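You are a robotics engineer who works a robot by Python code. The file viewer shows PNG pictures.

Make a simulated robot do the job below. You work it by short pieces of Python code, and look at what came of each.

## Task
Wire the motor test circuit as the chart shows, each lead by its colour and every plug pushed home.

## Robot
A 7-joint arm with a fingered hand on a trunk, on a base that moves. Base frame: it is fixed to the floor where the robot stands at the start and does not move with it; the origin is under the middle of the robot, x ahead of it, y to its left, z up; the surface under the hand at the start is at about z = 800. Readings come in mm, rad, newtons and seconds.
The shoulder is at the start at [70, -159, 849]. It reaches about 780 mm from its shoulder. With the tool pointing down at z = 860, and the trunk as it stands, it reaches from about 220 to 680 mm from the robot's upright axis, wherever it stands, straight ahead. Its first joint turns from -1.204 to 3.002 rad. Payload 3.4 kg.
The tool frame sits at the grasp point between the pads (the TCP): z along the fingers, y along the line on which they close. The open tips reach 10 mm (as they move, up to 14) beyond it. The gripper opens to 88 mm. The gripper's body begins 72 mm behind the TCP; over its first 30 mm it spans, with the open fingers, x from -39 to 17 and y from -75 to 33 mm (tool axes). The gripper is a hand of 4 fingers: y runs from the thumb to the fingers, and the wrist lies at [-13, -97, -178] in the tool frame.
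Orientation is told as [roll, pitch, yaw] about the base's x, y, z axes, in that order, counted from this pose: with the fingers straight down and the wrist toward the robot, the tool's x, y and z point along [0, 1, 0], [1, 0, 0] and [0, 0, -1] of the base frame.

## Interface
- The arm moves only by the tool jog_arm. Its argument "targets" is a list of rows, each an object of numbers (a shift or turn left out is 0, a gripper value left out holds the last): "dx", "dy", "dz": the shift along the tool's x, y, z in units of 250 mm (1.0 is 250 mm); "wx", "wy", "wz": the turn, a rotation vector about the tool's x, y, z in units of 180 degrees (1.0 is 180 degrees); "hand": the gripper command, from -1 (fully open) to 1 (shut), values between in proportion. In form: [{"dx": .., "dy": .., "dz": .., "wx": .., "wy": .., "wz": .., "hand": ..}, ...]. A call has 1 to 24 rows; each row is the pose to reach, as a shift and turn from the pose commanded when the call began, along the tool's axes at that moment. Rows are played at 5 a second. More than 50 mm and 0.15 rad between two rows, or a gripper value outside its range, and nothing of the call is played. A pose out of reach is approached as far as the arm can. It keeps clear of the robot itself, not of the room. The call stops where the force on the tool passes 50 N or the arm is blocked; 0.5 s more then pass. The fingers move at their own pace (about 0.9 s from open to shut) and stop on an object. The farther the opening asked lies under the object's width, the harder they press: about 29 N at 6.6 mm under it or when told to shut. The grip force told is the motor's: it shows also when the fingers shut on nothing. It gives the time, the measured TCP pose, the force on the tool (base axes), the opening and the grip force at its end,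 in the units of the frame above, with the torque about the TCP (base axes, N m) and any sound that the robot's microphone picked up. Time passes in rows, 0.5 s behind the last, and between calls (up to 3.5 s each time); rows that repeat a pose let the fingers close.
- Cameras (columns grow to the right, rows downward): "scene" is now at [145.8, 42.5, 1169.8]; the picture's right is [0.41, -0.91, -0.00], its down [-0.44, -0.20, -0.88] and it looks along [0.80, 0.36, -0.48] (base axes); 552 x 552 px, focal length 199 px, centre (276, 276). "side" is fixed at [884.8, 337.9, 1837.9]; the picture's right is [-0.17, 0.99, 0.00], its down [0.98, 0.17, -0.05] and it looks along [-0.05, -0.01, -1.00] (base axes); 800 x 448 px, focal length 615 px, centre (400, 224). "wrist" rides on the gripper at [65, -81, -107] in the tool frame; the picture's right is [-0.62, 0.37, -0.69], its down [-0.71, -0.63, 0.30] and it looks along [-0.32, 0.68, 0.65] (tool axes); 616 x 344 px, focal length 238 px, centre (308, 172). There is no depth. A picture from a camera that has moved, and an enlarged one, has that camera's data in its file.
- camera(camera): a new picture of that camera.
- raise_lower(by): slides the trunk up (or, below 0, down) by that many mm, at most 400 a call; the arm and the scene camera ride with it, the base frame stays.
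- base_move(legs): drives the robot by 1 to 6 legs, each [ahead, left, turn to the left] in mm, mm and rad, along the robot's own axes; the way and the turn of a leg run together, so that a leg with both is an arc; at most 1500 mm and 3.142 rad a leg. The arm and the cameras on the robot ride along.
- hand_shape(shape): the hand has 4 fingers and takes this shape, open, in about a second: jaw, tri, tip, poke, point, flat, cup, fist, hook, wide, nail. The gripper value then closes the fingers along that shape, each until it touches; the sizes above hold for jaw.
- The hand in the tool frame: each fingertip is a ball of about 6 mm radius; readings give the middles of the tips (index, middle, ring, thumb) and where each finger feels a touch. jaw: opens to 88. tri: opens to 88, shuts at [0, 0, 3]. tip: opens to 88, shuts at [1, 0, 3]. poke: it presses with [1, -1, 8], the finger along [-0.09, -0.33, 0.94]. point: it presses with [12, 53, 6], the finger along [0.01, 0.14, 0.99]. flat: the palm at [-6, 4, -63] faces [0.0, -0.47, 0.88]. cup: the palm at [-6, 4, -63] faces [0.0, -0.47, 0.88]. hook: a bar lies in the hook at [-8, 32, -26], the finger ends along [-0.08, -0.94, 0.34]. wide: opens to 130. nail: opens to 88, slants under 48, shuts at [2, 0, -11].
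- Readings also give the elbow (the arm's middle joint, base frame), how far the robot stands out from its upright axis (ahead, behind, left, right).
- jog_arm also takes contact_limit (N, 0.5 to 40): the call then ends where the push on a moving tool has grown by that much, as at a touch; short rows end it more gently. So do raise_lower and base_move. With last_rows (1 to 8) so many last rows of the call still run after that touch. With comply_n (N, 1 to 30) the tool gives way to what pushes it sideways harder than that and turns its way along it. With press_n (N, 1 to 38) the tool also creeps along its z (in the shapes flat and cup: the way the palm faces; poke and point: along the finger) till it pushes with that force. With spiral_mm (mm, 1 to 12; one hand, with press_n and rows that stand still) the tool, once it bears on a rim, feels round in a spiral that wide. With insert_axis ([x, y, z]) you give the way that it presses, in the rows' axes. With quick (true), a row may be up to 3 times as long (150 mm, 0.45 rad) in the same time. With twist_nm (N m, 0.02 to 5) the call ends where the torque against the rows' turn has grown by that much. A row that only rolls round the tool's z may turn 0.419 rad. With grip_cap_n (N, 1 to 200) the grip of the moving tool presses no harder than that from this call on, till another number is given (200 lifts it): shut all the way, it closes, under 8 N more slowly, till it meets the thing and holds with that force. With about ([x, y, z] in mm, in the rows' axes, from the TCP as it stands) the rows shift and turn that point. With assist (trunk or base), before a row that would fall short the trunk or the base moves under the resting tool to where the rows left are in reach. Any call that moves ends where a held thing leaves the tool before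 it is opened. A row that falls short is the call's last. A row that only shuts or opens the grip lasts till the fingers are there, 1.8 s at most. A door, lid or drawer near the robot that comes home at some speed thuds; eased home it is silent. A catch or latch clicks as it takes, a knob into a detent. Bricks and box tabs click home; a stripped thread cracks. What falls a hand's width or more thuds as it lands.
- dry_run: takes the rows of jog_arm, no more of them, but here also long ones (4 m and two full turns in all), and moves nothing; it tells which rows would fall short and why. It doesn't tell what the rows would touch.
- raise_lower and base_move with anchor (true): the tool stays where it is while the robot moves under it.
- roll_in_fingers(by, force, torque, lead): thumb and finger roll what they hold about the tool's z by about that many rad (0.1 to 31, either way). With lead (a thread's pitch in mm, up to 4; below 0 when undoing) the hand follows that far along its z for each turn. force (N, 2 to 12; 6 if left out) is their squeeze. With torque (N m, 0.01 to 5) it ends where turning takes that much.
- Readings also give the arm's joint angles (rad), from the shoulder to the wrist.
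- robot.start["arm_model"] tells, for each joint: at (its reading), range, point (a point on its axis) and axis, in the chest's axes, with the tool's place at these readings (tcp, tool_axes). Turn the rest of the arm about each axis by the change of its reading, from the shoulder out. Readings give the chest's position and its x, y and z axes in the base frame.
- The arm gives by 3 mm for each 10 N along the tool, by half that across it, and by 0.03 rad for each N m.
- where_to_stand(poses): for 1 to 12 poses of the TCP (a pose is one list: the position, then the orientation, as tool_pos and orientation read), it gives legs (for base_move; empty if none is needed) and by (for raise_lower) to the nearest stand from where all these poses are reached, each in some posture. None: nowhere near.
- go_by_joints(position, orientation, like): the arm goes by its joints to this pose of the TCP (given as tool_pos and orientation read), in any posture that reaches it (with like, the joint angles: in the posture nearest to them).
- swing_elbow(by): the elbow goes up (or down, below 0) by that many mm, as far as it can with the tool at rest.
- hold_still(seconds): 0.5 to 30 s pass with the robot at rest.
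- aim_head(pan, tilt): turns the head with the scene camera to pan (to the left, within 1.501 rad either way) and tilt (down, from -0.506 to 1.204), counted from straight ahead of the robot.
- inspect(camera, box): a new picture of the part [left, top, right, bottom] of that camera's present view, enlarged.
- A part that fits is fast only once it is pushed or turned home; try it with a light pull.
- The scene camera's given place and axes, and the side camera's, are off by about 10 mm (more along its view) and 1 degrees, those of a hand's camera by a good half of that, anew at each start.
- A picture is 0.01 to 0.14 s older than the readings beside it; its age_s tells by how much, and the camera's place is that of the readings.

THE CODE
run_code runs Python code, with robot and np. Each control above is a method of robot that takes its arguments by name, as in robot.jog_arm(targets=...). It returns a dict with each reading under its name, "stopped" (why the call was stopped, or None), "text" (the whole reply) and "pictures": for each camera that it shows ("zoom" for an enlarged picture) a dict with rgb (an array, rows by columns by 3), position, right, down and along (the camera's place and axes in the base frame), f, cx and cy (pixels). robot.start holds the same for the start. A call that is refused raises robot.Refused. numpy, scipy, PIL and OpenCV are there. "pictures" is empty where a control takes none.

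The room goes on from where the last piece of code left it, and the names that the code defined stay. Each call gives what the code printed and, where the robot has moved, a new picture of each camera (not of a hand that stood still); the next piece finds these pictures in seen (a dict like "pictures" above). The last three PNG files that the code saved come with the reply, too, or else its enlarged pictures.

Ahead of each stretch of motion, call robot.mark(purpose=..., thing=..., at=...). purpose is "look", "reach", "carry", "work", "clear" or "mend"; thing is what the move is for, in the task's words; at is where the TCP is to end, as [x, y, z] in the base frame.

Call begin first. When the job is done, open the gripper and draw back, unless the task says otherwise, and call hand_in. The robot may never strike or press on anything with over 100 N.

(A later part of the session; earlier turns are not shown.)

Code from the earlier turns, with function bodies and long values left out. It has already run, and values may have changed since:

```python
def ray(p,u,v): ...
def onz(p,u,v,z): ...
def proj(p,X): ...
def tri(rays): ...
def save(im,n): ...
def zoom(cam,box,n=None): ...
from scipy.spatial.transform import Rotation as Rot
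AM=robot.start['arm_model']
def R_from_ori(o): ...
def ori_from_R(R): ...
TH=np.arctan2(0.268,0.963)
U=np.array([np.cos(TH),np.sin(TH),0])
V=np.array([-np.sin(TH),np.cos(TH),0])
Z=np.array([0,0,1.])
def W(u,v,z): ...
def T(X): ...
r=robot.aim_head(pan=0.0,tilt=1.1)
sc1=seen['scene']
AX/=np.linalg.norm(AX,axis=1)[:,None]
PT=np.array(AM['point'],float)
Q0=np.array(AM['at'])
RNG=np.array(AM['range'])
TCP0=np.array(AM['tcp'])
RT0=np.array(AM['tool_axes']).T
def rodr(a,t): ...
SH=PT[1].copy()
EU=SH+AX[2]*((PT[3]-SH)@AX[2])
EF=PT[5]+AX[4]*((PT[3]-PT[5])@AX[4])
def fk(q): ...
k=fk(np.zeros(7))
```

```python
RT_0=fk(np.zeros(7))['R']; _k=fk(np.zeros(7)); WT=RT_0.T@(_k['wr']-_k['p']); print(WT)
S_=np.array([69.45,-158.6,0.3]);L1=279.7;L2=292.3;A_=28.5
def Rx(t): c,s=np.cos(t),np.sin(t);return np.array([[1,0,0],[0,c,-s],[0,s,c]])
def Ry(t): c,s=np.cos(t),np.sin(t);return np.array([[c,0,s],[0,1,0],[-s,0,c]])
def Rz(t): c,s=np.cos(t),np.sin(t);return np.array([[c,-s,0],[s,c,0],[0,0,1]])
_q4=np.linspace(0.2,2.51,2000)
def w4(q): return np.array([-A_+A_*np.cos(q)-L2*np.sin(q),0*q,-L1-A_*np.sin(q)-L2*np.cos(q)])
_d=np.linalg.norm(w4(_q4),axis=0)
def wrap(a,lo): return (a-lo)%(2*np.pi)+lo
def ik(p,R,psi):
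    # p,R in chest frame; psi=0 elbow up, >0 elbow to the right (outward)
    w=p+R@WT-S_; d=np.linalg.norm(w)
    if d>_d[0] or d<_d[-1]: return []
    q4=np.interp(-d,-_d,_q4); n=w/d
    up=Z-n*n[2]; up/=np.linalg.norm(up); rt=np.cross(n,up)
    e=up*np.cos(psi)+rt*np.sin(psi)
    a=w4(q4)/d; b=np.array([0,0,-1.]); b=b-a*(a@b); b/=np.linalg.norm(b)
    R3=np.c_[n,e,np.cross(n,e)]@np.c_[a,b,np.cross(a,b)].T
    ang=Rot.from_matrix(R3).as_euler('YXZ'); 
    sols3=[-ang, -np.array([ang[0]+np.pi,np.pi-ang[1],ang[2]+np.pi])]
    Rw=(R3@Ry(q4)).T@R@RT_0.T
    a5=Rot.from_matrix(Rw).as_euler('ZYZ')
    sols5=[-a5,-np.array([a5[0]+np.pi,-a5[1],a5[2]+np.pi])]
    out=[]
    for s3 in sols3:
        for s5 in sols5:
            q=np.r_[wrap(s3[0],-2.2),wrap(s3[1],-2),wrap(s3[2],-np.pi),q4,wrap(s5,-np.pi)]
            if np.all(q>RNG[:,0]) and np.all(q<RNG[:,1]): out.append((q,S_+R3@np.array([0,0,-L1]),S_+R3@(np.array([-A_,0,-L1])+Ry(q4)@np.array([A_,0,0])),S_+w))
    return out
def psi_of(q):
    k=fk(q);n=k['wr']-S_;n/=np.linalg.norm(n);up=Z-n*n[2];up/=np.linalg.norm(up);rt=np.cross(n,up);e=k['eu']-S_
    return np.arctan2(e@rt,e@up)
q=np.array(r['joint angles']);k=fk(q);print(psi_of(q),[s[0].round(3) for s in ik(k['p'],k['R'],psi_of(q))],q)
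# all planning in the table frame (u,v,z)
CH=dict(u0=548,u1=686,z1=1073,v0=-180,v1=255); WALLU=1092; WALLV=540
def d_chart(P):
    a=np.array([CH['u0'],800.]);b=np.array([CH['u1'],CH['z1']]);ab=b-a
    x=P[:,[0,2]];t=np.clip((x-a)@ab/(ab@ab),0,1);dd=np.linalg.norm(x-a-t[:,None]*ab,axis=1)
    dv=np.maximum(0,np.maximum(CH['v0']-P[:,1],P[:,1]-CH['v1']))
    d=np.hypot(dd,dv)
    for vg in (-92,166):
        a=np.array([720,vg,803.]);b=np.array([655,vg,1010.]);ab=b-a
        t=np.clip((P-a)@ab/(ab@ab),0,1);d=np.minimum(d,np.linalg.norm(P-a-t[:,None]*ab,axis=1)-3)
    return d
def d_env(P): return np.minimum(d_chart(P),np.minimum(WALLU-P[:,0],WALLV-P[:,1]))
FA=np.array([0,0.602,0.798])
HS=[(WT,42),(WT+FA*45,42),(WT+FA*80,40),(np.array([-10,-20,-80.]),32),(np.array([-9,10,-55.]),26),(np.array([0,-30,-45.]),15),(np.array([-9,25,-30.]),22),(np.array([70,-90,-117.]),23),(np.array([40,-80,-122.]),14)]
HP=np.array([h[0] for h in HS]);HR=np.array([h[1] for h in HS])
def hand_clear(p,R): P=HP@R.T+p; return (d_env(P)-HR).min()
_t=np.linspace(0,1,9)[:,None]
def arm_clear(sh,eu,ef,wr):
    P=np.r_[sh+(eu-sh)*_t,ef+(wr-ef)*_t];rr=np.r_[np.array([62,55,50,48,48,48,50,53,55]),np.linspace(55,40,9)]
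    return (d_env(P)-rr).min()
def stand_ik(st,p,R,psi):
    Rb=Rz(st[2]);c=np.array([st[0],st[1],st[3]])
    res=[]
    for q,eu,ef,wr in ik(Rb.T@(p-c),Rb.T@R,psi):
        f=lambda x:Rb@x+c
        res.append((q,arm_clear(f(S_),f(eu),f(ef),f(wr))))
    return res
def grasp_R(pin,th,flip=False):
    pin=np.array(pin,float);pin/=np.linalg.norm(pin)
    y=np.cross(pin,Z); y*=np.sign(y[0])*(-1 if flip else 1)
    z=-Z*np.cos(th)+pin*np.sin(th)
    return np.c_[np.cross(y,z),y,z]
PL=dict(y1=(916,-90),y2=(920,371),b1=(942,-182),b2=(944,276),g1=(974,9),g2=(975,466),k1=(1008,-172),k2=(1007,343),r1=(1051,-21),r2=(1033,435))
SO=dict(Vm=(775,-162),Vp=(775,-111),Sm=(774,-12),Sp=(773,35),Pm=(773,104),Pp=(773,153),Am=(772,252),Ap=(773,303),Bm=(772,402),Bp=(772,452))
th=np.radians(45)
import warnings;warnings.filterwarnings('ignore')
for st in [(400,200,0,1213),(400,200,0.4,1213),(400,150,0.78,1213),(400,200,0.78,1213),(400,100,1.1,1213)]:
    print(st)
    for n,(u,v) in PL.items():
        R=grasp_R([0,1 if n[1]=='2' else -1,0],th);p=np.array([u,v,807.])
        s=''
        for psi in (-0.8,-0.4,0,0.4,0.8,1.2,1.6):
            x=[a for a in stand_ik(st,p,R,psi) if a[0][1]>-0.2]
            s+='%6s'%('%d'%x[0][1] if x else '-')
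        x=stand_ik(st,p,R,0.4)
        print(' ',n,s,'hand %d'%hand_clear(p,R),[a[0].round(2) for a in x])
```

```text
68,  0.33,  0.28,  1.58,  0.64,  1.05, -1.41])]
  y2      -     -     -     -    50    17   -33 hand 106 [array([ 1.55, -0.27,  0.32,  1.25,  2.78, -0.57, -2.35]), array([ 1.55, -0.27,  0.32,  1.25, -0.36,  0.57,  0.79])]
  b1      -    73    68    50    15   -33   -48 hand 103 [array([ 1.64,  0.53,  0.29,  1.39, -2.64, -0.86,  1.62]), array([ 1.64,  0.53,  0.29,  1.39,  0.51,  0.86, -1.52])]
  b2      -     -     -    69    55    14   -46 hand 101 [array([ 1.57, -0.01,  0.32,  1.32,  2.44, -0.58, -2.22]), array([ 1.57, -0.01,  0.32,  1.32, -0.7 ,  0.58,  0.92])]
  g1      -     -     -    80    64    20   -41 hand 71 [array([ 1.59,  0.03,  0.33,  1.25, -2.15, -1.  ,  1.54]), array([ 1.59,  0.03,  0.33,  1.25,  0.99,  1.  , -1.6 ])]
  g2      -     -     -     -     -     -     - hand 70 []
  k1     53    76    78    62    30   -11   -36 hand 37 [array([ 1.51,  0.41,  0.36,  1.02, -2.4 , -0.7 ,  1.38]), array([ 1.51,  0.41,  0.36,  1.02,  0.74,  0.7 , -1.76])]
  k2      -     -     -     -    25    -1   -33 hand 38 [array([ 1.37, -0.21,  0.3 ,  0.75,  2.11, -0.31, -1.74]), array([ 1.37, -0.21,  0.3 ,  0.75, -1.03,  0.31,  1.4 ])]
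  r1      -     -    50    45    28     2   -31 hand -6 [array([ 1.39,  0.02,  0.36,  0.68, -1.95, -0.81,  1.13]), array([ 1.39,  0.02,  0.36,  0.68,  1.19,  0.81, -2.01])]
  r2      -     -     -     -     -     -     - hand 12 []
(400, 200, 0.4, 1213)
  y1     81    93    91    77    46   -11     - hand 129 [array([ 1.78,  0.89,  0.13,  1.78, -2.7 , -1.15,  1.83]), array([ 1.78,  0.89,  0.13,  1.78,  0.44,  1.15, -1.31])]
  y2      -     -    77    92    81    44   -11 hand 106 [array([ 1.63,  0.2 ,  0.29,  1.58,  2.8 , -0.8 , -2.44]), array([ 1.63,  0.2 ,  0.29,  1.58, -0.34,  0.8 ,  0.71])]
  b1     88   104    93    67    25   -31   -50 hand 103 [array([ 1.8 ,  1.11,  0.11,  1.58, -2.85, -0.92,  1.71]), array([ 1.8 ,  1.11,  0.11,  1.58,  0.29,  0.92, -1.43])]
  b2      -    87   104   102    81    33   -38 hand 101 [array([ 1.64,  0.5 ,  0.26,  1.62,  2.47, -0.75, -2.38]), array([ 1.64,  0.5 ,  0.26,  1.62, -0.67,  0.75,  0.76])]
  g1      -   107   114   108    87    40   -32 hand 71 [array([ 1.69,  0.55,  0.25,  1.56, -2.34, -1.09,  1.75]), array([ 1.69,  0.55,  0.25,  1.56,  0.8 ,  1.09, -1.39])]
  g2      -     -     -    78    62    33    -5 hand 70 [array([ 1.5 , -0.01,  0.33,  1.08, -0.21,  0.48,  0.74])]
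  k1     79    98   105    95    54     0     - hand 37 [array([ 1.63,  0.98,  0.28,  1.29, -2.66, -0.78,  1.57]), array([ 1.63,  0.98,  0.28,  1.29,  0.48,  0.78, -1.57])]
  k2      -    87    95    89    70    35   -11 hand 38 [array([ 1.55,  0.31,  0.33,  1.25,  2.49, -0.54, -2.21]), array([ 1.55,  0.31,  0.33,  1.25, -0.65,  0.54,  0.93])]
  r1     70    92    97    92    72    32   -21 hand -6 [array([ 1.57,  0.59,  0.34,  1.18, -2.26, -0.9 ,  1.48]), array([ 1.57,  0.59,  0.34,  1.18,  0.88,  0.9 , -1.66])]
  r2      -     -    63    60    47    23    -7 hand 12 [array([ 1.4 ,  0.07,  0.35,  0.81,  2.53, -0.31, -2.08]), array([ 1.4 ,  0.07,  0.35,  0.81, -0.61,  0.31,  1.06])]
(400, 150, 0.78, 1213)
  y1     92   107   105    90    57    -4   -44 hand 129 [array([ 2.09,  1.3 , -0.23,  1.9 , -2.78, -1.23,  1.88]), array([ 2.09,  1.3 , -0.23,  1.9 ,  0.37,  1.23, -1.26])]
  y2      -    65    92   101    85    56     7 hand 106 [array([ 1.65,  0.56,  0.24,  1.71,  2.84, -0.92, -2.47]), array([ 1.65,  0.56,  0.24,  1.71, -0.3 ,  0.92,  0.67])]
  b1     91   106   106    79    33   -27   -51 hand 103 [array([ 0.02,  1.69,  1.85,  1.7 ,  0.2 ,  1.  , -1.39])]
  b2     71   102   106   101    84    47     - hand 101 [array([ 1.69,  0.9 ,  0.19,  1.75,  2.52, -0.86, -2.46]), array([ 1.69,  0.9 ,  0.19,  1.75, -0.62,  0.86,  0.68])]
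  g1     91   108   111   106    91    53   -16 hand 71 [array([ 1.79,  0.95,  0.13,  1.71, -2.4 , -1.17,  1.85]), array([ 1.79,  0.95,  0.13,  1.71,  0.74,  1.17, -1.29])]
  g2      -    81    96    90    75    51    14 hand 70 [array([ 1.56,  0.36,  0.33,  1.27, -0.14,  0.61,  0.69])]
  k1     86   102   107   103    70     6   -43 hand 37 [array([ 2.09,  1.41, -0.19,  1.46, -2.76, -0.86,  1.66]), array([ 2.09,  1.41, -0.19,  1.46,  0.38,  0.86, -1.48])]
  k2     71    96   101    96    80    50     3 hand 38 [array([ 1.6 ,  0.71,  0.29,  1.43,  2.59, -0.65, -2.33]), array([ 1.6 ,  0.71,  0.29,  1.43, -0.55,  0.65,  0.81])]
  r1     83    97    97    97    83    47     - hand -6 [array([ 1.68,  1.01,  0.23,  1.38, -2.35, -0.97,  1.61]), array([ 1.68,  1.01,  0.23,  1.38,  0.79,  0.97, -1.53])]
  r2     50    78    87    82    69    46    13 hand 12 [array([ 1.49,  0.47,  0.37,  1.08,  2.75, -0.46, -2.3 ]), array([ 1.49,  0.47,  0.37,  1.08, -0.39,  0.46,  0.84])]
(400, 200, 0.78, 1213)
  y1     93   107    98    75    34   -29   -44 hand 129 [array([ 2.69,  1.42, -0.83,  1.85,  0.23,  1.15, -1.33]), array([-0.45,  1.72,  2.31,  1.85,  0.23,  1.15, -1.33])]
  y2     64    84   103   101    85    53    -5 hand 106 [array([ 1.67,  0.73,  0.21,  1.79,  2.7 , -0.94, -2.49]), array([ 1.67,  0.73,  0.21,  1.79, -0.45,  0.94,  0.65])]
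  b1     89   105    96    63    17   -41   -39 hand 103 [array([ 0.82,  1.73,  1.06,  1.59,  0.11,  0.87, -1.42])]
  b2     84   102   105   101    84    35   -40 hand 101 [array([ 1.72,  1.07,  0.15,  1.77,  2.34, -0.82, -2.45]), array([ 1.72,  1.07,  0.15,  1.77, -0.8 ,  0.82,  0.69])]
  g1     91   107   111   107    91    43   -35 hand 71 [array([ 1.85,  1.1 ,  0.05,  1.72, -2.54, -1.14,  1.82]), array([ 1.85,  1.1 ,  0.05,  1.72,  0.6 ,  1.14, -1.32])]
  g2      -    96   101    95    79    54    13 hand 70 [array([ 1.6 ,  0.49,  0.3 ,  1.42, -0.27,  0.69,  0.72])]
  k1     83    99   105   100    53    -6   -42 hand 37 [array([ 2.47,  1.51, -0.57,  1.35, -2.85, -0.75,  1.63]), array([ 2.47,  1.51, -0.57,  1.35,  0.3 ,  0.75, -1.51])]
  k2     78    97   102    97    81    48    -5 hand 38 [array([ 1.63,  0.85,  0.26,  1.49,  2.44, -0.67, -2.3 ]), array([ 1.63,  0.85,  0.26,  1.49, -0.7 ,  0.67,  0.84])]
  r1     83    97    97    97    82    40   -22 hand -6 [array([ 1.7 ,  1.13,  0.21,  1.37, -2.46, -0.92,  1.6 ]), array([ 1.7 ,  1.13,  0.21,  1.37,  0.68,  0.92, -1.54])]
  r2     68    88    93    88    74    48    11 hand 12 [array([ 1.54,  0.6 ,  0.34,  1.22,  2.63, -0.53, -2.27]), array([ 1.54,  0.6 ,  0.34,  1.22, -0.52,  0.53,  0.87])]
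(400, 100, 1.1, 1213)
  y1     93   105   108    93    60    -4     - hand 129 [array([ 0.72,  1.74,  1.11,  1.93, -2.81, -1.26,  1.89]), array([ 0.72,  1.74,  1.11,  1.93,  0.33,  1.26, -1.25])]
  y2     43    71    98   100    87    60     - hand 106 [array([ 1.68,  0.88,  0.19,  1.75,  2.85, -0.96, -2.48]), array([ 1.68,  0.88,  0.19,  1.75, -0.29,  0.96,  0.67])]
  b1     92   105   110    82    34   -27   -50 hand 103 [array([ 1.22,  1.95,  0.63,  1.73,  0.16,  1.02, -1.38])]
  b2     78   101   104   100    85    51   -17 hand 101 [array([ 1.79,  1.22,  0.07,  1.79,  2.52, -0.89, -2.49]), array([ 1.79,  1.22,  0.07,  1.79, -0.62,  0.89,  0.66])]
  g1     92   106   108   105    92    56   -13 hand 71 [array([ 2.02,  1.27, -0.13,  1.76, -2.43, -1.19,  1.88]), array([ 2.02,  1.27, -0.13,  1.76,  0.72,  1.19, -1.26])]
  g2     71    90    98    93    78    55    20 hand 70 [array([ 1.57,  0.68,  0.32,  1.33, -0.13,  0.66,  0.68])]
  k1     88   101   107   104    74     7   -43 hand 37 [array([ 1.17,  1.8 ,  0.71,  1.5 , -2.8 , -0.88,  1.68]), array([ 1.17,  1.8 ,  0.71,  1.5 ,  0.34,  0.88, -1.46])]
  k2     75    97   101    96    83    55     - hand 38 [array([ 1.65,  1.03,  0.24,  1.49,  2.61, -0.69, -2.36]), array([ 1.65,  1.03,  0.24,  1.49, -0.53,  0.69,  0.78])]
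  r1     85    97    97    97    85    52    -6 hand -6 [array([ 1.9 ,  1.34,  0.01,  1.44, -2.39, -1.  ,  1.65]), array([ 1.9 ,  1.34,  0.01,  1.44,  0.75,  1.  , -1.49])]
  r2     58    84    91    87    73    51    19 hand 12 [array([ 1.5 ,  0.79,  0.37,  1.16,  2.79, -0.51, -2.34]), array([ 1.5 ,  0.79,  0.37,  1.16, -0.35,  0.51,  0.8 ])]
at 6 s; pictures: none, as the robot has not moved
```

```python
robot.mark(purpose='reach',thing='the leads behind the chart',at=[541,89,1390])
r=robot.hand_shape(shape='tip'); print(r['text'])
print('psi now',psi_of(np.array(r['joint angles'])))
def ins_R(s,th,yaw):
    Rg=grasp_R([0,s,0],th); 
    return Rz(yaw)@Rx(-s*np.pi/2)@Rg
for st in [(400,170,0.5,1213)]:
  for s,names in ((1,['Bp','Bm','Ap','Am','Pp','Sp','Sm']),(-1,['Ap','Am','Pp','Pm','Sp','Sm','Vp','Vm'])):
    for n in names:
        u,v=SO[n];p=np.array([u,v,856.]);line=''
        for yaw in range(-120,181,30):
            R=ins_R(s,th,np.radians(yaw)); best=[]
            for psi in (-0.4,0,0.4,0.8):
                x=[a for a in stand_ik(st,p,R,psi) if a[0][1]>-0.2 and a[0][5]>0 and a[0][1]<1.5]
                best.append(x[0][1] if x else -99)
            line+=' |%d: %d %d h%d'%(yaw,max(best),best[2],hand_clear(p,R)) if max(best)>0 and hand_clear(p,R)>0 else ''
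        print(s,n,line)
```

```text
t: 7.1
tool_pos: [540.9, 88.8, 1390.8]
orientation: [0.0, 0.003, -0.001]
wrist_force: [0.2, -0.5, -1.0]
moment: [0.03, -0.02, 0.0]
opening: 83.2
grip_force: 0.0
shape: tip
fingertips: [[0.5, 49.0, 1.9], [-8.0, -3.0, -34.8], [-20.9, -6.8, -42.6], [0.2, -49.9, 1.2]]
joint angles: [2.398, -0.164, 1.335, 0.531, 1.89, 1.595, -2.464]
elbow: [258.0, -83.7, 1408.2]
trunk travel left (down, up): [-837.0, 3.0]
robot x, y, heading: [0.0, -2.7, 0.002]
stands out: [599.0, 225.0, 223.0, 222.0]
chest position: [0.9, 0.4, 1213.4]
chest axes: [[1.0, 0.0, -0.0007], [0.0, 1.0, 0.0003], [0.0007, -0.0003, 1.0]]
head pan, tilt: [-0.002, 1.101]
psi now 0.9387126816877063
1 Bp  |90: 15 -99 h41 |120: 23 19 h44 |150: 80 72 h66 |180: 113 113 h80
1 Bm  |-120: 27 -99 h70 |60: 31 -99 h81 |120: 23 12 h25 |150: 81 75 h89 |180: 121 121 h130
1 Ap  |-120: 88 -99 h106 |-90: 95 95 h98 |-60: 54 -99 h52 |-30: 47 -99 h45 |0: 53 -99 h78 |30: 18 -99 h55 |150: 79 79 h64 |180: 126 126 h97
1 Am  |-120: 95 -99 h68 |-90: 110 110 h82 |-60: 93 93 h96 |-30: 62 -99 h96 |0: 27 -99 h66 |120: 21 21 h13 |150: 78 78 h49 |180: 127 127 h58
1 Pp  |-120: 124 120 h61 |-90: 124 121 h71 |-60: 100 92 h74 |-30: 43 36 h54 |120: 22 9 h23 |150: 79 67 h23 |180: 128 -99 h32
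1 Sp  |-120: 124 124 h98 |-90: 131 125 h110 |-60: 100 100 h96 |-30: 41 40 h39 |150: 76 -99 h64 |180: 125 -99 h88
1 Sm  |-120: 127 124 h66 |-90: 131 127 h80 |-60: 100 100 h94 |-30: 42 42 h42 |120: 11 -99 h15 |150: 74 -99 h48 |180: 123 -99 h56
-1 Ap  |30: 47 47 h38 |60: 110 110 h74 |90: 121 114 h119 |120: 105 -99 h111 |150: 81 -99 h125 |180: 55 -99 h60
-1 Am  |-120: 45 -99 h60 |-90: 8 -99 h33 |30: 51 51 h22 |60: 108 108 h64 |90: 123 117 h101 |120: 112 -99 h112 |150: 103 -99 h112 |180: 96 96 h97
-1 Pp  |-120: 18 9 h5 |30: 53 33 h38 |60: 110 95 h78 |90: 123 119 h72 |120: 113 -99 h59 |150: 114 -99 h42 |180: 114 114 h24
-1 Pm  |-120: 20 8 h1 |30: 48 19 h38 |60: 110 84 h78 |90: 123 -99 h79 |120: 113 -99 h60 |150: 116 113 h43 |180: 118 118 h33
-1 Sp  |30: 47 -99 h38 |60: 106 68 h70 |90: 122 -99 h116 |120: 113 -99 h100 |150: 116 116 h88 |180: 121 120 h79
-1 Sm  |-120: 2 2 h0 |30: 41 -99 h22 |60: 102 -99 h66 |90: 119 -99 h100 |120: 112 112 h110 |150: 116 116 h107 |180: 126 121 h92
-1 Vp  |-120: 20 13 h7 |30: 38 -99 h40 |60: 83 -99 h83 |90: 98 -99 h74 |120: 105 105 h60 |150: 120 115 h42 |180: 127 117 h24
-1 Vm  |-30: 1 -99 h9 |0: 23 -99 h17 |30: 42 -99 h61 |60: 63 -99 h99 |90: 78 -99 h83 |120: 90 90 h65 |150: 116 113 h48 |180: 124 107 h39
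at 7 s; pictures: scene, wrist, side
```

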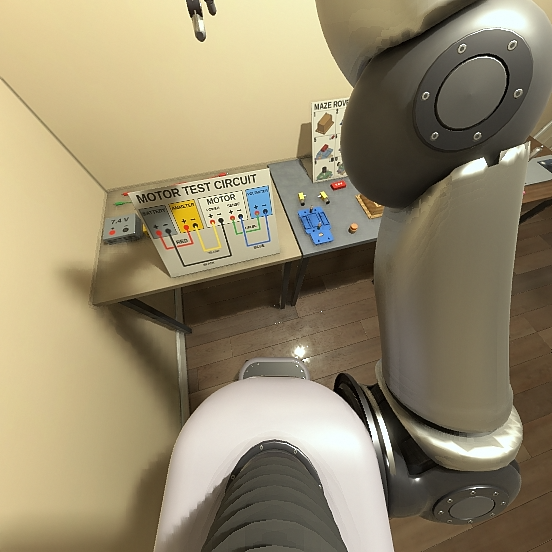

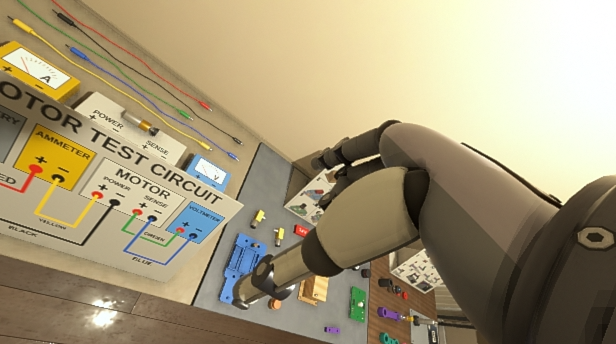

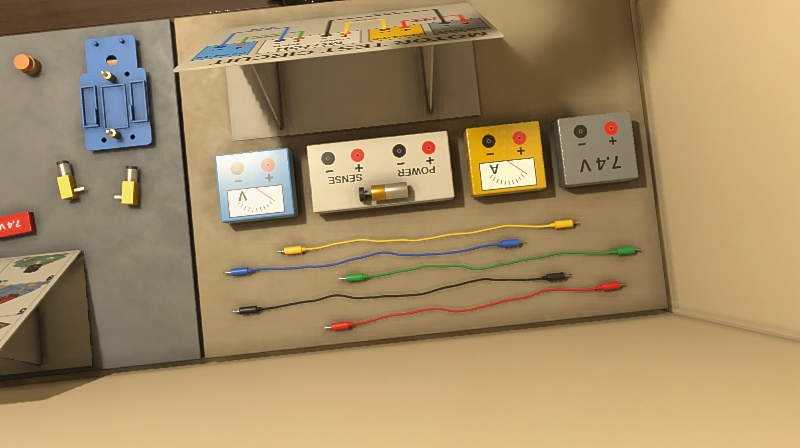

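```python
scz=zoom('scene',[95,205,155,255],'a.png')
sdz=zoom('side',[545,100,655,200],'b.png')
for st in [(410,150,0.55,1213),(400,150,0.7,1213),(410,200,0.55,1213)]:
    print(st)
    for n,flip in (('y1',1),('b1',1),('g1',0),('k1',0),('r1',0),('y2',0),('g2',0),('r2',0)):
        u,v=PL[n]
        R=grasp_R([0,1 if n[1]=='2' else -1,0],np.radians(45),flip);p=np.array([u,v,807.])
        s=''
        for psi in (-0.8,-0.4,0,0.4,0.8,1.2):
            x=[a for a in stand_ik(st,p,R,psi) if a[0][1]>-0.2]
            s+='%5s'%('%d'%x[0][1] if x else '-')
        x=stand_ik(st,p,R,0.2)
        print(' ',n,s,'hand %d'%hand_clear(p,R),[a[0].round(2) for a in x if a[0][5]>0])
    for n,yaw in (('Bp',180),('Bm',180),('Ap',180),('Ap',-75),('Am',-75),('Pp',180),('Pp',-90),('Pm',180),('Pm',-90),('Sp',-75),('Sm',-75),('Vp',180),('Vp',-90),('Vm',180),('Vm',-90)):
        u,v=SO[n];p=np.array([u,v,856.]);R=ins_R(1,np.radians(47),np.radians(yaw));s=''
        for psi in (-0.8,-0.4,0,0.4,0.8,1.2):
            x=[a for a in stand_ik(st,p,R,psi) if a[0][1]>-0.2 and a[0][5]>0]
            s+='%5s'%('%d'%x[0][1] if x else '-')
        x=stand_ik(st,p,R,0.2)
        print(' ',n,yaw,s,'hand %d'%hand_clear(p,R),[a[0].round(2) for a in x if a[0][5]>0])
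```

```text
(410, 150, 0.55, 1213)
  y1    39   39   39   39   39   29 hand 37 [array([1.41, 0.64, 0.27, 0.85, 2.33, 1.49, 0.69])]
  b1     -    -    -    -    -    - hand 11 []
  g1     -  109  112  107   90   54 hand 71 [array([ 1.74,  0.47,  0.08,  1.65,  0.94,  1.05, -1.21])]
  k1    86  103  109  104   78   14 hand 37 [array([ 1.77,  0.97, -0.  ,  1.47,  0.52,  0.84, -1.33])]
  r1    79   97   97   97   81   47 hand -6 [array([ 1.66,  0.56,  0.12,  1.32,  1.  ,  0.89, -1.47])]
  y2     -    -   81  100   83   54 hand 106 [array([ 1.66,  0.1 ,  0.14,  1.61, -0.19,  0.88,  0.86])]
  g2     -    -   79   81   67   42 hand 70 [array([ 1.53, -0.05,  0.16,  1.09, -0.07,  0.52,  0.86])]
  r2     -   61   73   70   57   36 hand 12 [array([ 1.45,  0.06,  0.18,  0.88, -0.37,  0.38,  1.07])]
  Bp 180     -    -  106  116    -   72 hand 79 [array([ 1.78, -0.06,  0.19,  1.36, -2.14,  0.94, -0.42])]
  Bm 180     -    -  110  120    -   75 hand 129 [array([ 1.84,  0.05,  0.17,  1.53, -2.15,  0.92, -0.55])]
  Ap 180     -  105  125  123    -   78 hand 98 [array([ 1.91,  0.28,  0.08,  1.75, -2.28,  0.89, -0.72])]
  Ap -75     -    -    -   74   74   60 hand 72 [array([ 1.65, -0.24,  0.2 ,  1.  ,  2.8 ,  1.62, -1.03])]
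  Am -75     -    -    -  109   96   70 hand 88 [array([ 1.75, -0.14,  0.21,  1.27,  2.74,  1.46, -1.02])]
  Pp 180   113  125  128    -  110   61 hand 32 [array([ 2.03,  0.7 , -0.13,  1.87, -2.68,  0.91, -0.79])]
  Pp -90     -    -    -  120  105   76 hand 70 [array([ 1.85,  0.15,  0.14,  1.57,  2.7 ,  1.28, -0.95])]
  Pm 180   112  124  128    -   94   39 hand 66 [array([ 2.09,  0.84, -0.23,  1.85, -2.84,  0.95, -0.78])]
  Pm -90     -    -  128  122  107   78 hand 92 [array([ 1.89,  0.27,  0.09,  1.67,  2.59,  1.21, -0.95])]
  Sp -75     -    -  119  124  111   79 hand 116 [array([ 1.94,  0.36,  0.04,  1.85,  2.23,  1.12, -0.94])]
  Sm -75     -  113  124  125  113   76 hand 86 [array([ 1.97,  0.5 , -0.02,  1.9 ,  2.08,  1.1 , -0.93])]
  Vp 180   100  117    -   80   49   20 hand 37 []
  Vp -90     -  123  127  127  101   43 hand 75 [array([ 2.08,  0.84, -0.21,  1.78,  2.02,  1.15, -1.05])]
  Vm 180    92  110    -   75   53   28 hand 74 []
  Vm -90     -  122  127  120   85   28 hand 96 [array([ 2.15,  0.97, -0.31,  1.72,  1.91,  1.16, -1.12])]
(400, 150, 0.7, 1213)
  y1    39   39   39   39   39   28 hand 37 [array([1.39, 0.84, 0.31, 0.88, 2.3 , 1.46, 0.67])]
  b1     -    -    -    -    -    - hand 11 []
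  g1    87  109  112  107   90   52 hand 71 [array([ 1.77,  0.68,  0.03,  1.68,  0.87,  1.05, -1.19])]
  k1    86  102  108  104   72    8 hand 37 [array([ 1.85,  1.17, -0.1 ,  1.45,  0.46,  0.81, -1.33])]
  r1    81   97   97   97   82   46 hand -6 [array([ 1.68,  0.77,  0.09,  1.34,  0.93,  0.88, -1.45])]
  y2     -   57   87  101   84   55 hand 106 [array([ 1.67,  0.3 ,  0.12,  1.67, -0.24,  0.93,  0.86])]
  g2     -    -   91   87   72   47 hand 70 [array([ 1.56,  0.14,  0.16,  1.2 , -0.12,  0.58,  0.88])]
  r2    42   71   81   78   65   41 hand 12 [array([ 1.49,  0.26,  0.19,  1.  , -0.39,  0.45,  1.06])]
  Bp 180     -    -  113  118    -   74 hand 79 [array([ 1.82,  0.13,  0.15,  1.45, -2.13,  0.93, -0.49])]
  Bm 180     -   95  116  120    -   77 hand 129 [array([ 1.87,  0.24,  0.11,  1.6 , -2.16,  0.91, -0.61])]
  Ap 180     -  111  127  122    -   79 hand 98 [array([ 1.95,  0.48, -0.  ,  1.8 , -2.31,  0.88, -0.76])]
  Ap -75     -    -    -   74   74   66 hand 72 [array([ 1.7 , -0.05,  0.19,  1.14,  2.78,  1.54, -1.02])]
  Am -75     -    -    -  116   99   72 hand 88 [array([ 1.79,  0.04,  0.17,  1.38,  2.71,  1.4 , -1.01])]
  Pp 180   113  124  126    -  105   52 hand 32 [array([ 2.14,  0.89, -0.29,  1.88, -2.75,  0.92, -0.79])]
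  Pp -90     -    -  126  120  106   77 hand 70 [array([ 1.89,  0.35,  0.07,  1.63,  2.65,  1.24, -0.95])]
  Pm 180   110  123  126    -   88   32 hand 66 []
  Pm -90     -    -  126  121  108   78 hand 92 [array([ 1.93,  0.47,  0.01,  1.72,  2.53,  1.18, -0.94])]
  Sp -75     -  109  123  123  111   79 hand 116 [array([ 1.98,  0.56, -0.06,  1.89,  2.16,  1.1 , -0.92])]
  Sm -75     -  117  126  124  113   75 hand 86 [array([ 2.04,  0.7 , -0.14,  1.92,  2.01,  1.09, -0.92])]
  Vp 180    98  114    -   74   41    8 hand 37 []
  Vp -90     -  122  126  126   95   36 hand 75 [array([ 2.24,  1.02, -0.41,  1.77,  1.96,  1.15, -1.07])]
  Vm 180    89    -    -   66   40   11 hand 74 []
  Vm -90     -  121  126  117   79   21 hand 96 [array([ 2.38,  1.13, -0.58,  1.7 ,  1.87,  1.16, -1.16])]
(410, 200, 0.55, 1213)
  y1    39   39   39   39   39   23 hand 37 [array([1.37, 0.74, 0.31, 0.82, 2.25, 1.47, 0.62])]
  b1     -    -    -    -    -    - hand 11 []
  g1    90  109  112  108   91   47 hand 71 [array([ 1.76,  0.62,  0.04,  1.68,  0.79,  1.04, -1.2 ])]
  k1    84  100  106  102   61    1 hand 37 [array([ 1.77,  1.08, -0.01,  1.39,  0.42,  0.76, -1.35])]
  r1    81   97   97   97   81   42 hand -6 [array([ 1.67,  0.69,  0.1 ,  1.33,  0.87,  0.85, -1.46])]
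  y2     -    -   92  102   84   53 hand 106 [array([ 1.68,  0.24,  0.12,  1.71, -0.33,  0.95,  0.85])]
  g2     -    -   97   90   75   48 hand 70 [array([ 1.59,  0.06,  0.16,  1.28, -0.2 ,  0.63,  0.91])]
  r2     -   77   87   81   68   42 hand 12 [array([ 1.52,  0.18,  0.17,  1.08, -0.47,  0.5 ,  1.08])]
  Bp 180     -    -  120  120    -   75 hand 79 [array([ 1.84,  0.05,  0.17,  1.53, -2.15,  0.92, -0.55])]
  Bm 180     -    -  119  122    -   78 hand 129 [array([ 1.88,  0.16,  0.13,  1.66, -2.2 ,  0.91, -0.65])]
  Ap 180     -  116  128  124    -   78 hand 98 [array([ 1.94,  0.42,  0.02,  1.82, -2.39,  0.89, -0.77])]
  Ap -75     -    -    -   74   74   70 hand 72 [array([ 1.75, -0.14,  0.21,  1.26,  2.74,  1.47, -1.02])]
  Am -75     -    -  118  119  102   74 hand 88 [array([ 1.82, -0.04,  0.19,  1.47,  2.66,  1.34, -1.  ])]
  Pp 180   112  124  128    -   94   39 hand 32 [array([ 2.09,  0.84, -0.23,  1.85, -2.84,  0.95, -0.78])]
  Pp -90     -    -  128  122  107   78 hand 70 [array([ 1.89,  0.27,  0.09,  1.68,  2.58,  1.21, -0.95])]
  Pm 180   110  123  128    -   78   21 hand 66 []
  Pm -90     -    -  128  123  109   77 hand 92 [array([ 1.92,  0.4 ,  0.04,  1.75,  2.46,  1.17, -0.95])]
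  Sp -75     -  113  124  125  113   76 hand 116 [array([ 1.97,  0.51, -0.03,  1.9 ,  2.07,  1.1 , -0.93])]
  Sm -75     -  120  126  122  107   66 hand 86 [array([ 2.01,  0.65, -0.11,  1.92,  1.93,  1.1 , -0.94])]
  Vp 180    93  110    -   65   30   -6 hand 37 []
  Vp -90     -  122  127  121   86   27 hand 75 [array([ 2.15,  0.96, -0.31,  1.72,  1.92,  1.16, -1.12])]
  Vm 180    79    -    -   51   22   -9 hand 74 []
  Vm -90     -  121  127  110   71   13 hand 96 [array([ 2.23,  1.07, -0.42,  1.63,  1.83,  1.17, -1.22])]
at 7 s; pictures: a.png, b.png
```

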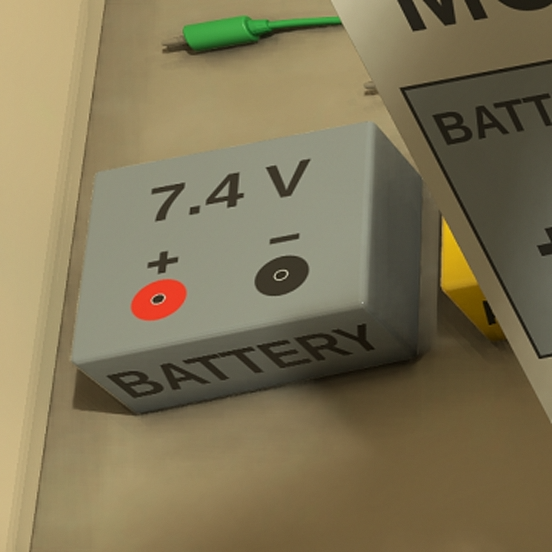

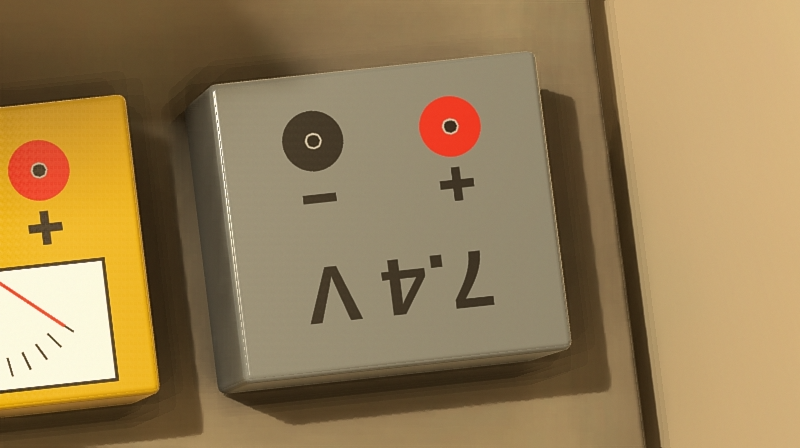

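```python
for a,b in (((158,299),(450,126)),((281,275),(313,141)),((363,312),(213,86)),((373,122),(247,381)),((72,362),(534,52))):
    X,e=tri([ray(scz,*a),ray(sdz,*b)]);print(T(X).round(1),np.round(e,1))
b=onz(scz,413,360,800);print(T(b))
for h in (840,850,860,870): print(h,T(onz(scz,363,312,h)).round(1),T(onz(scz,72,362,h)).round(1))
print(T(onz(scz,137,414,800)))
# green plug
gz=zoom('side',[600,230,660,270],'a.png')
wz=zoom('wrist',[60,80,240,200],'b.png')
```

```text
[775.6 447.7 861.7] [2.4 2.4]
[775.9 398.5 861.1] [2.3 2.3]
[751.3 367.1 855.3] [2.6 2.6]
[859.2 365.1 859.6] [2. 2.]
[751.9 481.2 859.9] [2.1 2.1]
[772.3049467  382.39989486 800.        ]
840 [767.  379.9 840. ] [772.4 500.2 840. ]
850 [756.8 373.5 850. ] [762.2 491.9 850. ]
860 [746.7 367.  860. ] [751.9 483.5 860. ]
870 [736.5 360.6 870. ] [741.7 475.2 870. ]
[774.34568126 501.92927636 800.        ]
at 7 s; pictures: a.png, b.png
```

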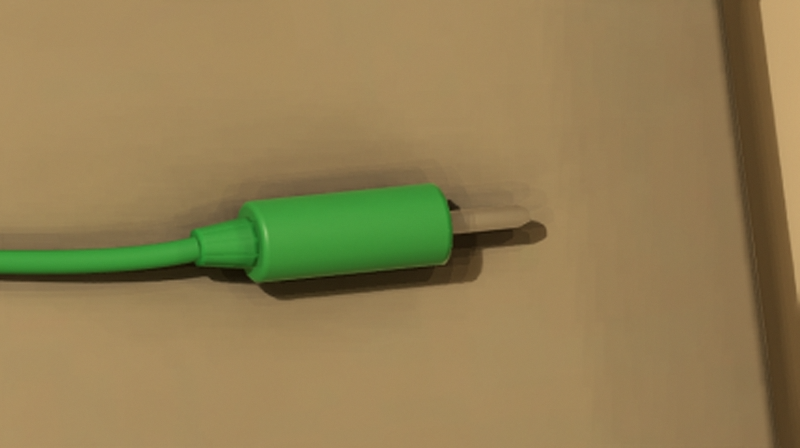

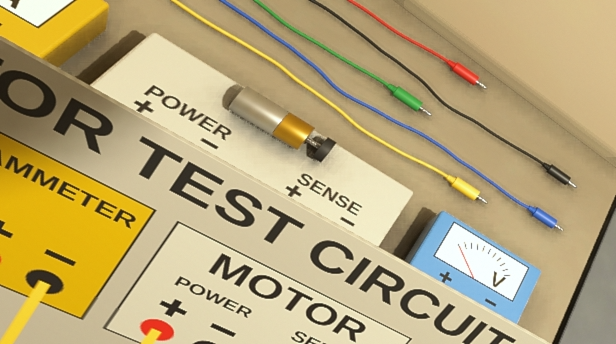

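```python
RW=np.c_[U,V,Z]   # table frame -> base frame
def state(r):
    global last; last=r
    return T(r['tool_pos']),RW.T@R_from_ori(r['orientation'])
def stand_of(r):
    c=T(r['chest position']);ax=np.array(r['chest axes'])[0];a=T(ax)
    return (c[0],c[1],np.arctan2(a[1],a[0]),c[2])
def brief(r):
    p,R=state(r);q=np.array(r['joint angles']);st=stand_of(r);k=fk(q);Rb=Rz(st[2]);c=np.array([st[0],st[1],st[3]]);f=lambda x:Rb@x+c
    print('t',r['t'],'stopped',r['stopped'],'| p',p.round(1),'F',T(r['wrist_force']).round(1),'open',r['opening'],'grip',r['grip_force'],'| q',q.round(2),'psi %.2f'%psi_of(q),'armclr %d'%arm_clear(f(S_),f(k['eu']),f(k['ef']),f(k['wr'])),'chest z %.0f'%st[3])
    for kk in r:
        if kk not in KNOWN: print('   ',kk,':',r[kk])
KNOWN=set(robot.start.keys())
st0=stand_of(r); st1=(400,170,0.62,st0[3]); print(st0)
Rg=grasp_R([0,1,0],np.radians(40)); pg=np.array([880,280,1150.])
sol=[a for a in stand_ik(st1,pg,Rg,0.25) if a[0][5]>0]; print(sol)
qpre=sol[0][0]; k=fk(qpre)
cp=np.array(r['chest position']);CA=np.array(r['chest axes']).T
ppre=cp+CA@k['p'];Rpre=CA@k['R'];print(ppre,T(ppre),ori_from_R(Rpre))
# clearance along the joint path and the drive
q0=np.array(r['joint angles'])
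def clr(st,q):
    k=fk(q);Rb=Rz(st[2]);c=np.array([st[0],st[1],st[3]]);f=lambda x:Rb@x+c
    return arm_clear(f(S_),f(k['eu']),f(k['ef']),f(k['wr'])),hand_clear(f(k['p']),Rb@k['R']),f(k['p'])
for t in np.linspace(0,1,6): print(clr(st0,q0+(qpre-q0)*t))
for t in np.linspace(0,1,9): print(clr(np.array(st0)+(np.array(st1)-st0)*t,qpre))
```

```text
(np.float64(0.9742932066543387), np.float64(0.14405813919111277), np.float64(-0.2714288038193654), np.float64(1213.4))
[]
Traceback (most recent call last):
  File "code12", line 17, in <module>
    qpre=sol[0][0]; k=fk(qpre)
         ~~~^^^
IndexError: list index out of range
at 7 s; pictures: none, as the robot has not moved
```

```python
print(_d[0],_d[-1])
for pg in ([880,280,1150],[940,320,1150],[960,340,1130],[980,300,1130]):
  for psi in (0,0.25,0.5,0.8):
    sol=[a for a in stand_ik(st1,np.array(pg,float),Rg,psi)]; print(pg,psi,[(a[0].round(2),round(a[1])) for a in sol])
```

```text
574.8342636123863 232.1385393587913
[880, 280, 1150] 0 []
[880, 280, 1150] 0.25 []
[880, 280, 1150] 0.5 []
[880, 280, 1150] 0.8 []
[940, 320, 1150] 0 [(array([ 2.89,  0.06, -0.24,  2.15,  2.09, -0.3 , -1.37]), 135), (array([ 2.89,  0.06, -0.24,  2.15, -1.06,  0.3 ,  1.77]), 135)]
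[940, 320, 1150] 0.25 [(array([ 2.93,  0.28, -0.14,  2.15,  2.65, -0.14, -2.08]), 135), (array([ 2.93,  0.28, -0.14,  2.15, -0.49,  0.14,  1.06]), 135)]
[940, 320, 1150] 0.5 [(array([ 2.95,  0.51, -0.03,  2.15, -2.36, -0.19,  2.79]), 135), (array([ 2.95,  0.51, -0.03,  2.15,  0.79,  0.19, -0.35]), 135)]
[940, 320, 1150] 0.8 [(array([ 2.94,  0.77,  0.11,  2.15, -2.01, -0.4 ,  2.28]), 135), (array([ 2.94,  0.77,  0.11,  2.15,  1.13,  0.4 , -0.86]), 135)]
[960, 340, 1130] 0 [(array([ 2.77,  0.08, -0.2 ,  2.05,  2.22, -0.3 , -1.48]), 135), (array([ 2.77,  0.08, -0.2 ,  2.05, -0.92,  0.3 ,  1.66]), 135)]
[960, 340, 1130] 0.25 [(array([ 2.8 ,  0.3 , -0.08,  2.05,  2.82, -0.17, -2.23]), 135), (array([ 2.8 ,  0.3 , -0.08,  2.05, -0.33,  0.17,  0.91]), 135)]
[960, 340, 1130] 0.5 [(array([ 2.8 ,  0.51,  0.04,  2.05, -2.47, -0.21,  2.9 ]), 135), (array([ 2.8 ,  0.51,  0.04,  2.05,  0.67,  0.21, -0.24]), 135)]
[960, 340, 1130] 0.8 [(array([ 2.76,  0.77,  0.21,  2.05, -2.11, -0.41,  2.35]), 135), (array([ 2.76,  0.77,  0.21,  2.05,  1.03,  0.41, -0.79]), 135)]
[980, 300, 1130] 0 [(array([ 2.76,  0.13, -0.32,  2.03,  1.98, -0.37, -1.33]), 135), (array([ 2.76,  0.13, -0.32,  2.03, -1.16,  0.37,  1.81]), 135)]
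[980, 300, 1130] 0.25 [(array([ 2.82,  0.34, -0.21,  2.03,  2.21, -0.18, -1.71]), 135), (array([ 2.82,  0.34, -0.21,  2.03, -0.93,  0.18,  1.43]), 135)]
[980, 300, 1130] 0.5 [(array([ 2.86,  0.55, -0.1 ,  2.03,  0.41,  0.11, -0.06]), 135)]
[980, 300, 1130] 0.8 [(array([ 2.87,  0.81,  0.05,  2.03, -2.02, -0.3 ,  2.18]), 135), (array([ 2.87,  0.81,  0.05,  2.03,  1.13,  0.3 , -0.96]), 135)]
at 7 s; pictures: none, as the robot has not moved
```

```python
def clr(st,q):
    k=fk(q);Rb=Rz(st[2]);c=np.array([st[0],st[1],st[3]]);f=lambda x:Rb@x+c
    return round(arm_clear(f(S_),f(k['eu']),f(k['ef']),f(k['wr']))),round(hand_clear(f(k['p']),Rb@k['R'])),f(k['p']).round(0)
for pg,tilt,pit in (([960,300,1125],25,0),([960,300,1125],30,10),([960,250,1125],20,10),([950,330,1120],30,0)):
  Rg=Ry(-np.radians(pit))@grasp_R([0,1,0],np.radians(tilt))
  for psi in (0.25,0.4):
    sol=[a for a in stand_ik(st1,np.array(pg,float),Rg,psi) if a[0][5]>0]; print(pg,tilt,pit,psi,[(a[0].round(2),round(a[1])) for a in sol])
```

```text
[960, 300, 1125] 25 0 0.25 [(array([ 2.86,  0.28, -0.09,  2.04,  1.67,  0.13, -1.23]), 135)]
[960, 300, 1125] 25 0 0.4 [(array([ 2.87,  0.41, -0.02,  2.04,  1.56,  0.26, -1.2 ]), 135)]
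[960, 300, 1125] 30 10 0.25 [(array([ 2.87,  0.29, -0.12,  2.18,  0.23,  0.31,  0.17]), 135)]
[960, 300, 1125] 30 10 0.4 [(array([ 2.88,  0.43, -0.06,  2.18,  0.51,  0.36, -0.2 ]), 135)]
[960, 250, 1125] 20 10 0.25 [(array([ 2.96,  0.29, -0.19,  2.21,  0.65,  0.26, -0.37]), 135)]
[960, 250, 1125] 20 10 0.4 []
[950, 330, 1120] 30 0 0.25 [(array([ 2.82,  0.27, -0.04,  2.06,  0.96,  0.13, -0.43]), 135)]
[950, 330, 1120] 30 0 0.4 [(array([ 2.82,  0.4 ,  0.04,  2.06,  1.2 ,  0.24, -0.76]), 135)]
at 7 s; pictures: none, as the robot has not moved
```

```python
Rg=grasp_R([0,1,0],np.radians(38)); pg=np.array([955,400,1135.])
sol=[a for a in stand_ik(st1,pg,Rg,0.3) if a[0][5]>0]; print(sol)
qpre=sol[0][0]; k=fk(qpre)
cp=np.array(r['chest position']);CA=np.array(r['chest axes']).T
ppre=cp+CA@k['p'];Rpre=CA@k['R'];print(ppre,T(ppre),ori_from_R(Rpre))
q0=np.array(r['joint angles'])
for t in np.linspace(0,1,6): print(clr(st0,q0+(qpre-q0)*t))
for t in np.linspace(0,1,11): print(clr(np.array(st0)+(np.array(st1)-st0)*t,qpre))
```

```text
[(array([ 2.70070306,  0.27104659,  0.12239608,  1.93354876,  0.86456191,
        0.17558413, -0.21647138]), np.float64(134.6071242030676))]
[ 586.24324022 -134.68528766 1134.94769392] [ 528.66994462 -286.93092039 1134.94769392] [ 6.63501607e-01  4.55751997e-04 -6.19432965e-01]
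(500, 346, array([ 546.,  -59., 1391.]))
(467, 346, array([ 602., -111., 1396.]))
(410, 328, array([ 638., -162., 1385.]))
(355, 274, array([ 647., -210., 1334.]))
(324, 216, array([ 614., -257., 1243.]))
(342, 208, array([ 529., -287., 1135.]))
(342, 208, array([ 529., -287., 1135.]))
(279, 125, array([ 592., -222., 1135.]))
(230, 66, array([ 651., -155., 1135.]))
(194, 62, array([ 706.,  -86., 1135.]))
(169, 87, array([ 755.,  -17., 1135.]))
(156, 107, array([ 800.,   54., 1135.]))
(156, 126, array([ 841.,  124., 1135.]))
(165, 149, array([ 876.,  194., 1135.]))
(181, 143, array([ 907.,  264., 1135.]))
(171, 114, array([ 933.,  333., 1135.]))
(135, 90, array([ 955.,  400., 1135.]))
at 7 s; pictures: none, as the robot has not moved
```

```python
robot.mark(purpose='reach',thing='yellow lead',at=list(W(955,400,1135)))
r=robot.go_by_joints(position=list(ppre),orientation=list(ori_from_R(Rpre)),like=list(qpre)); brief(r)
if r['stopped'] is None:
    r=robot.base_move(legs=[[313,105,0.889]]); brief(r); print(stand_of(r),r['robot x, y, heading'])
```

```text
t 10.4 stopped None | p [ 528.8 -286.8 1134. ] F [-0.1  0.9  0.3] open 83.2 grip 0.1 | q [ 2.7   0.3   0.14  1.94  0.91  0.19 -0.28] psi 0.33 armclr 342 chest z 1214
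t 13.2 stopped None | p [ 836.3  380.1 1134.9] F [-1.1 -1.1 -0.3] open 83.2 grip 0.0 | q [ 2.7   0.3   0.14  1.93  0.91  0.19 -0.28] psi 0.33 armclr 162 chest z 1215
(np.float64(280.5623297487661), np.float64(148.41249652891304), np.float64(0.6208782967552221), np.float64(1214.8)) [232.6, 217.9, 0.893]
at 13 s; pictures: scene, wrist, side
```

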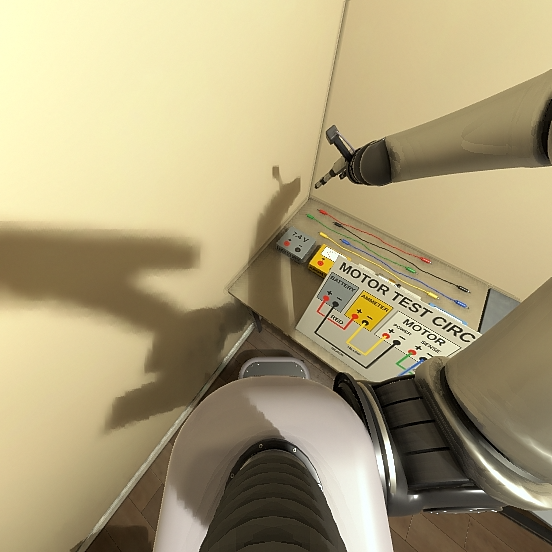

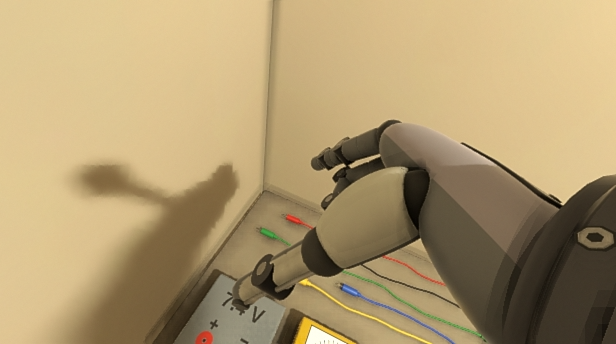

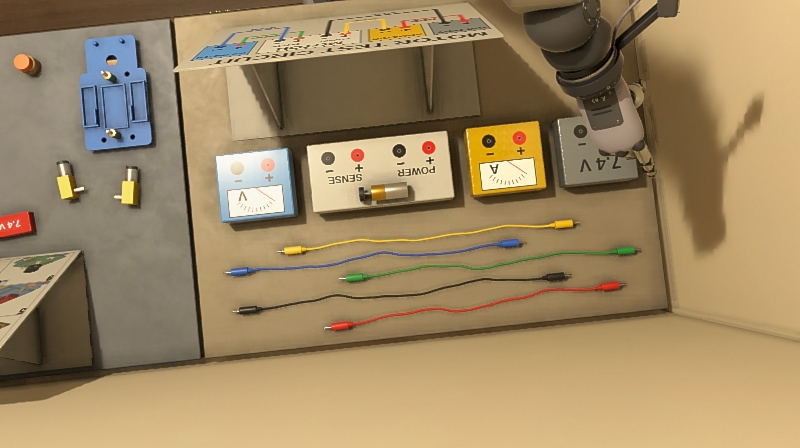

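```python
def toT(p):
    q=dict(p)
    for k in ('position','right','down','along'): q[k]=T(p[k])
    return q
def mosaic(cam,k,box=None):
    # a k-times enlarged picture of the whole view (or of a box), stitched from tiles
    Wd,Hh={'side':(800,448),'wrist':(616,344),'scene':(552,552)}[cam]
    if box is None: box=[0,0,Wd,Hh]
    l,t,rr,b=box; tw,thh=Wd//k,Hh//k
    out=np.zeros(((b-t)*k,(rr-l)*k,3),np.uint8); base=robot.camera(camera=cam)['pictures'][cam]
    F=base['f']*k; CX=(base['cx']-l)*k; CY=(base['cy']-t)*k
    for y in range(t,b,thh-4):
        for x in range(l,rr,tw-4):
            x0=min(x,Wd-tw);y0=min(y,Hh-thh)
            z=zoom(cam,[x0,y0,x0+tw,y0+thh]); s=F/z['f']
            M=np.array([[s,0,CX-s*z['cx']+0.5*s-0.5],[0,s,CY-s*z['cy']+0.5*s-0.5]])
            w=cv2.warpAffine(z['rgb'],M,out.shape[1::-1],flags=cv2.INTER_LINEAR)
            m=cv2.warpAffine(np.full(z['rgb'].shape[:2],255,np.uint8),M,out.shape[1::-1],flags=cv2.INTER_LINEAR)==255
            out[m]=w[m]
    p=toT(base);p.update(rgb=out,f=F,cx=CX,cy=CY,cam=cam)
    if cam=='wrist': p['tool']=state(last)
    return p
import cv2,time
t0=time.time()
SD=mosaic('side',5,[160,20,700,370]); print(time.time()-t0,SD['rgb'].shape)
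W2=mosaic('wrist',4,[150,140,480,344]); save(W2['rgb'],'a.png')
C2=mosaic('scene',5,[265,190,500,380]); save(C2['rgb'],'b.png')
save(SD['rgb'][0:1000,1700:2700],'c.png')
print(time.time()-t0)
```

```text
17.58856725692749 (1750, 2700, 3)
29.443401098251343
at 13 s; pictures: a.png, b.png, c.png
```

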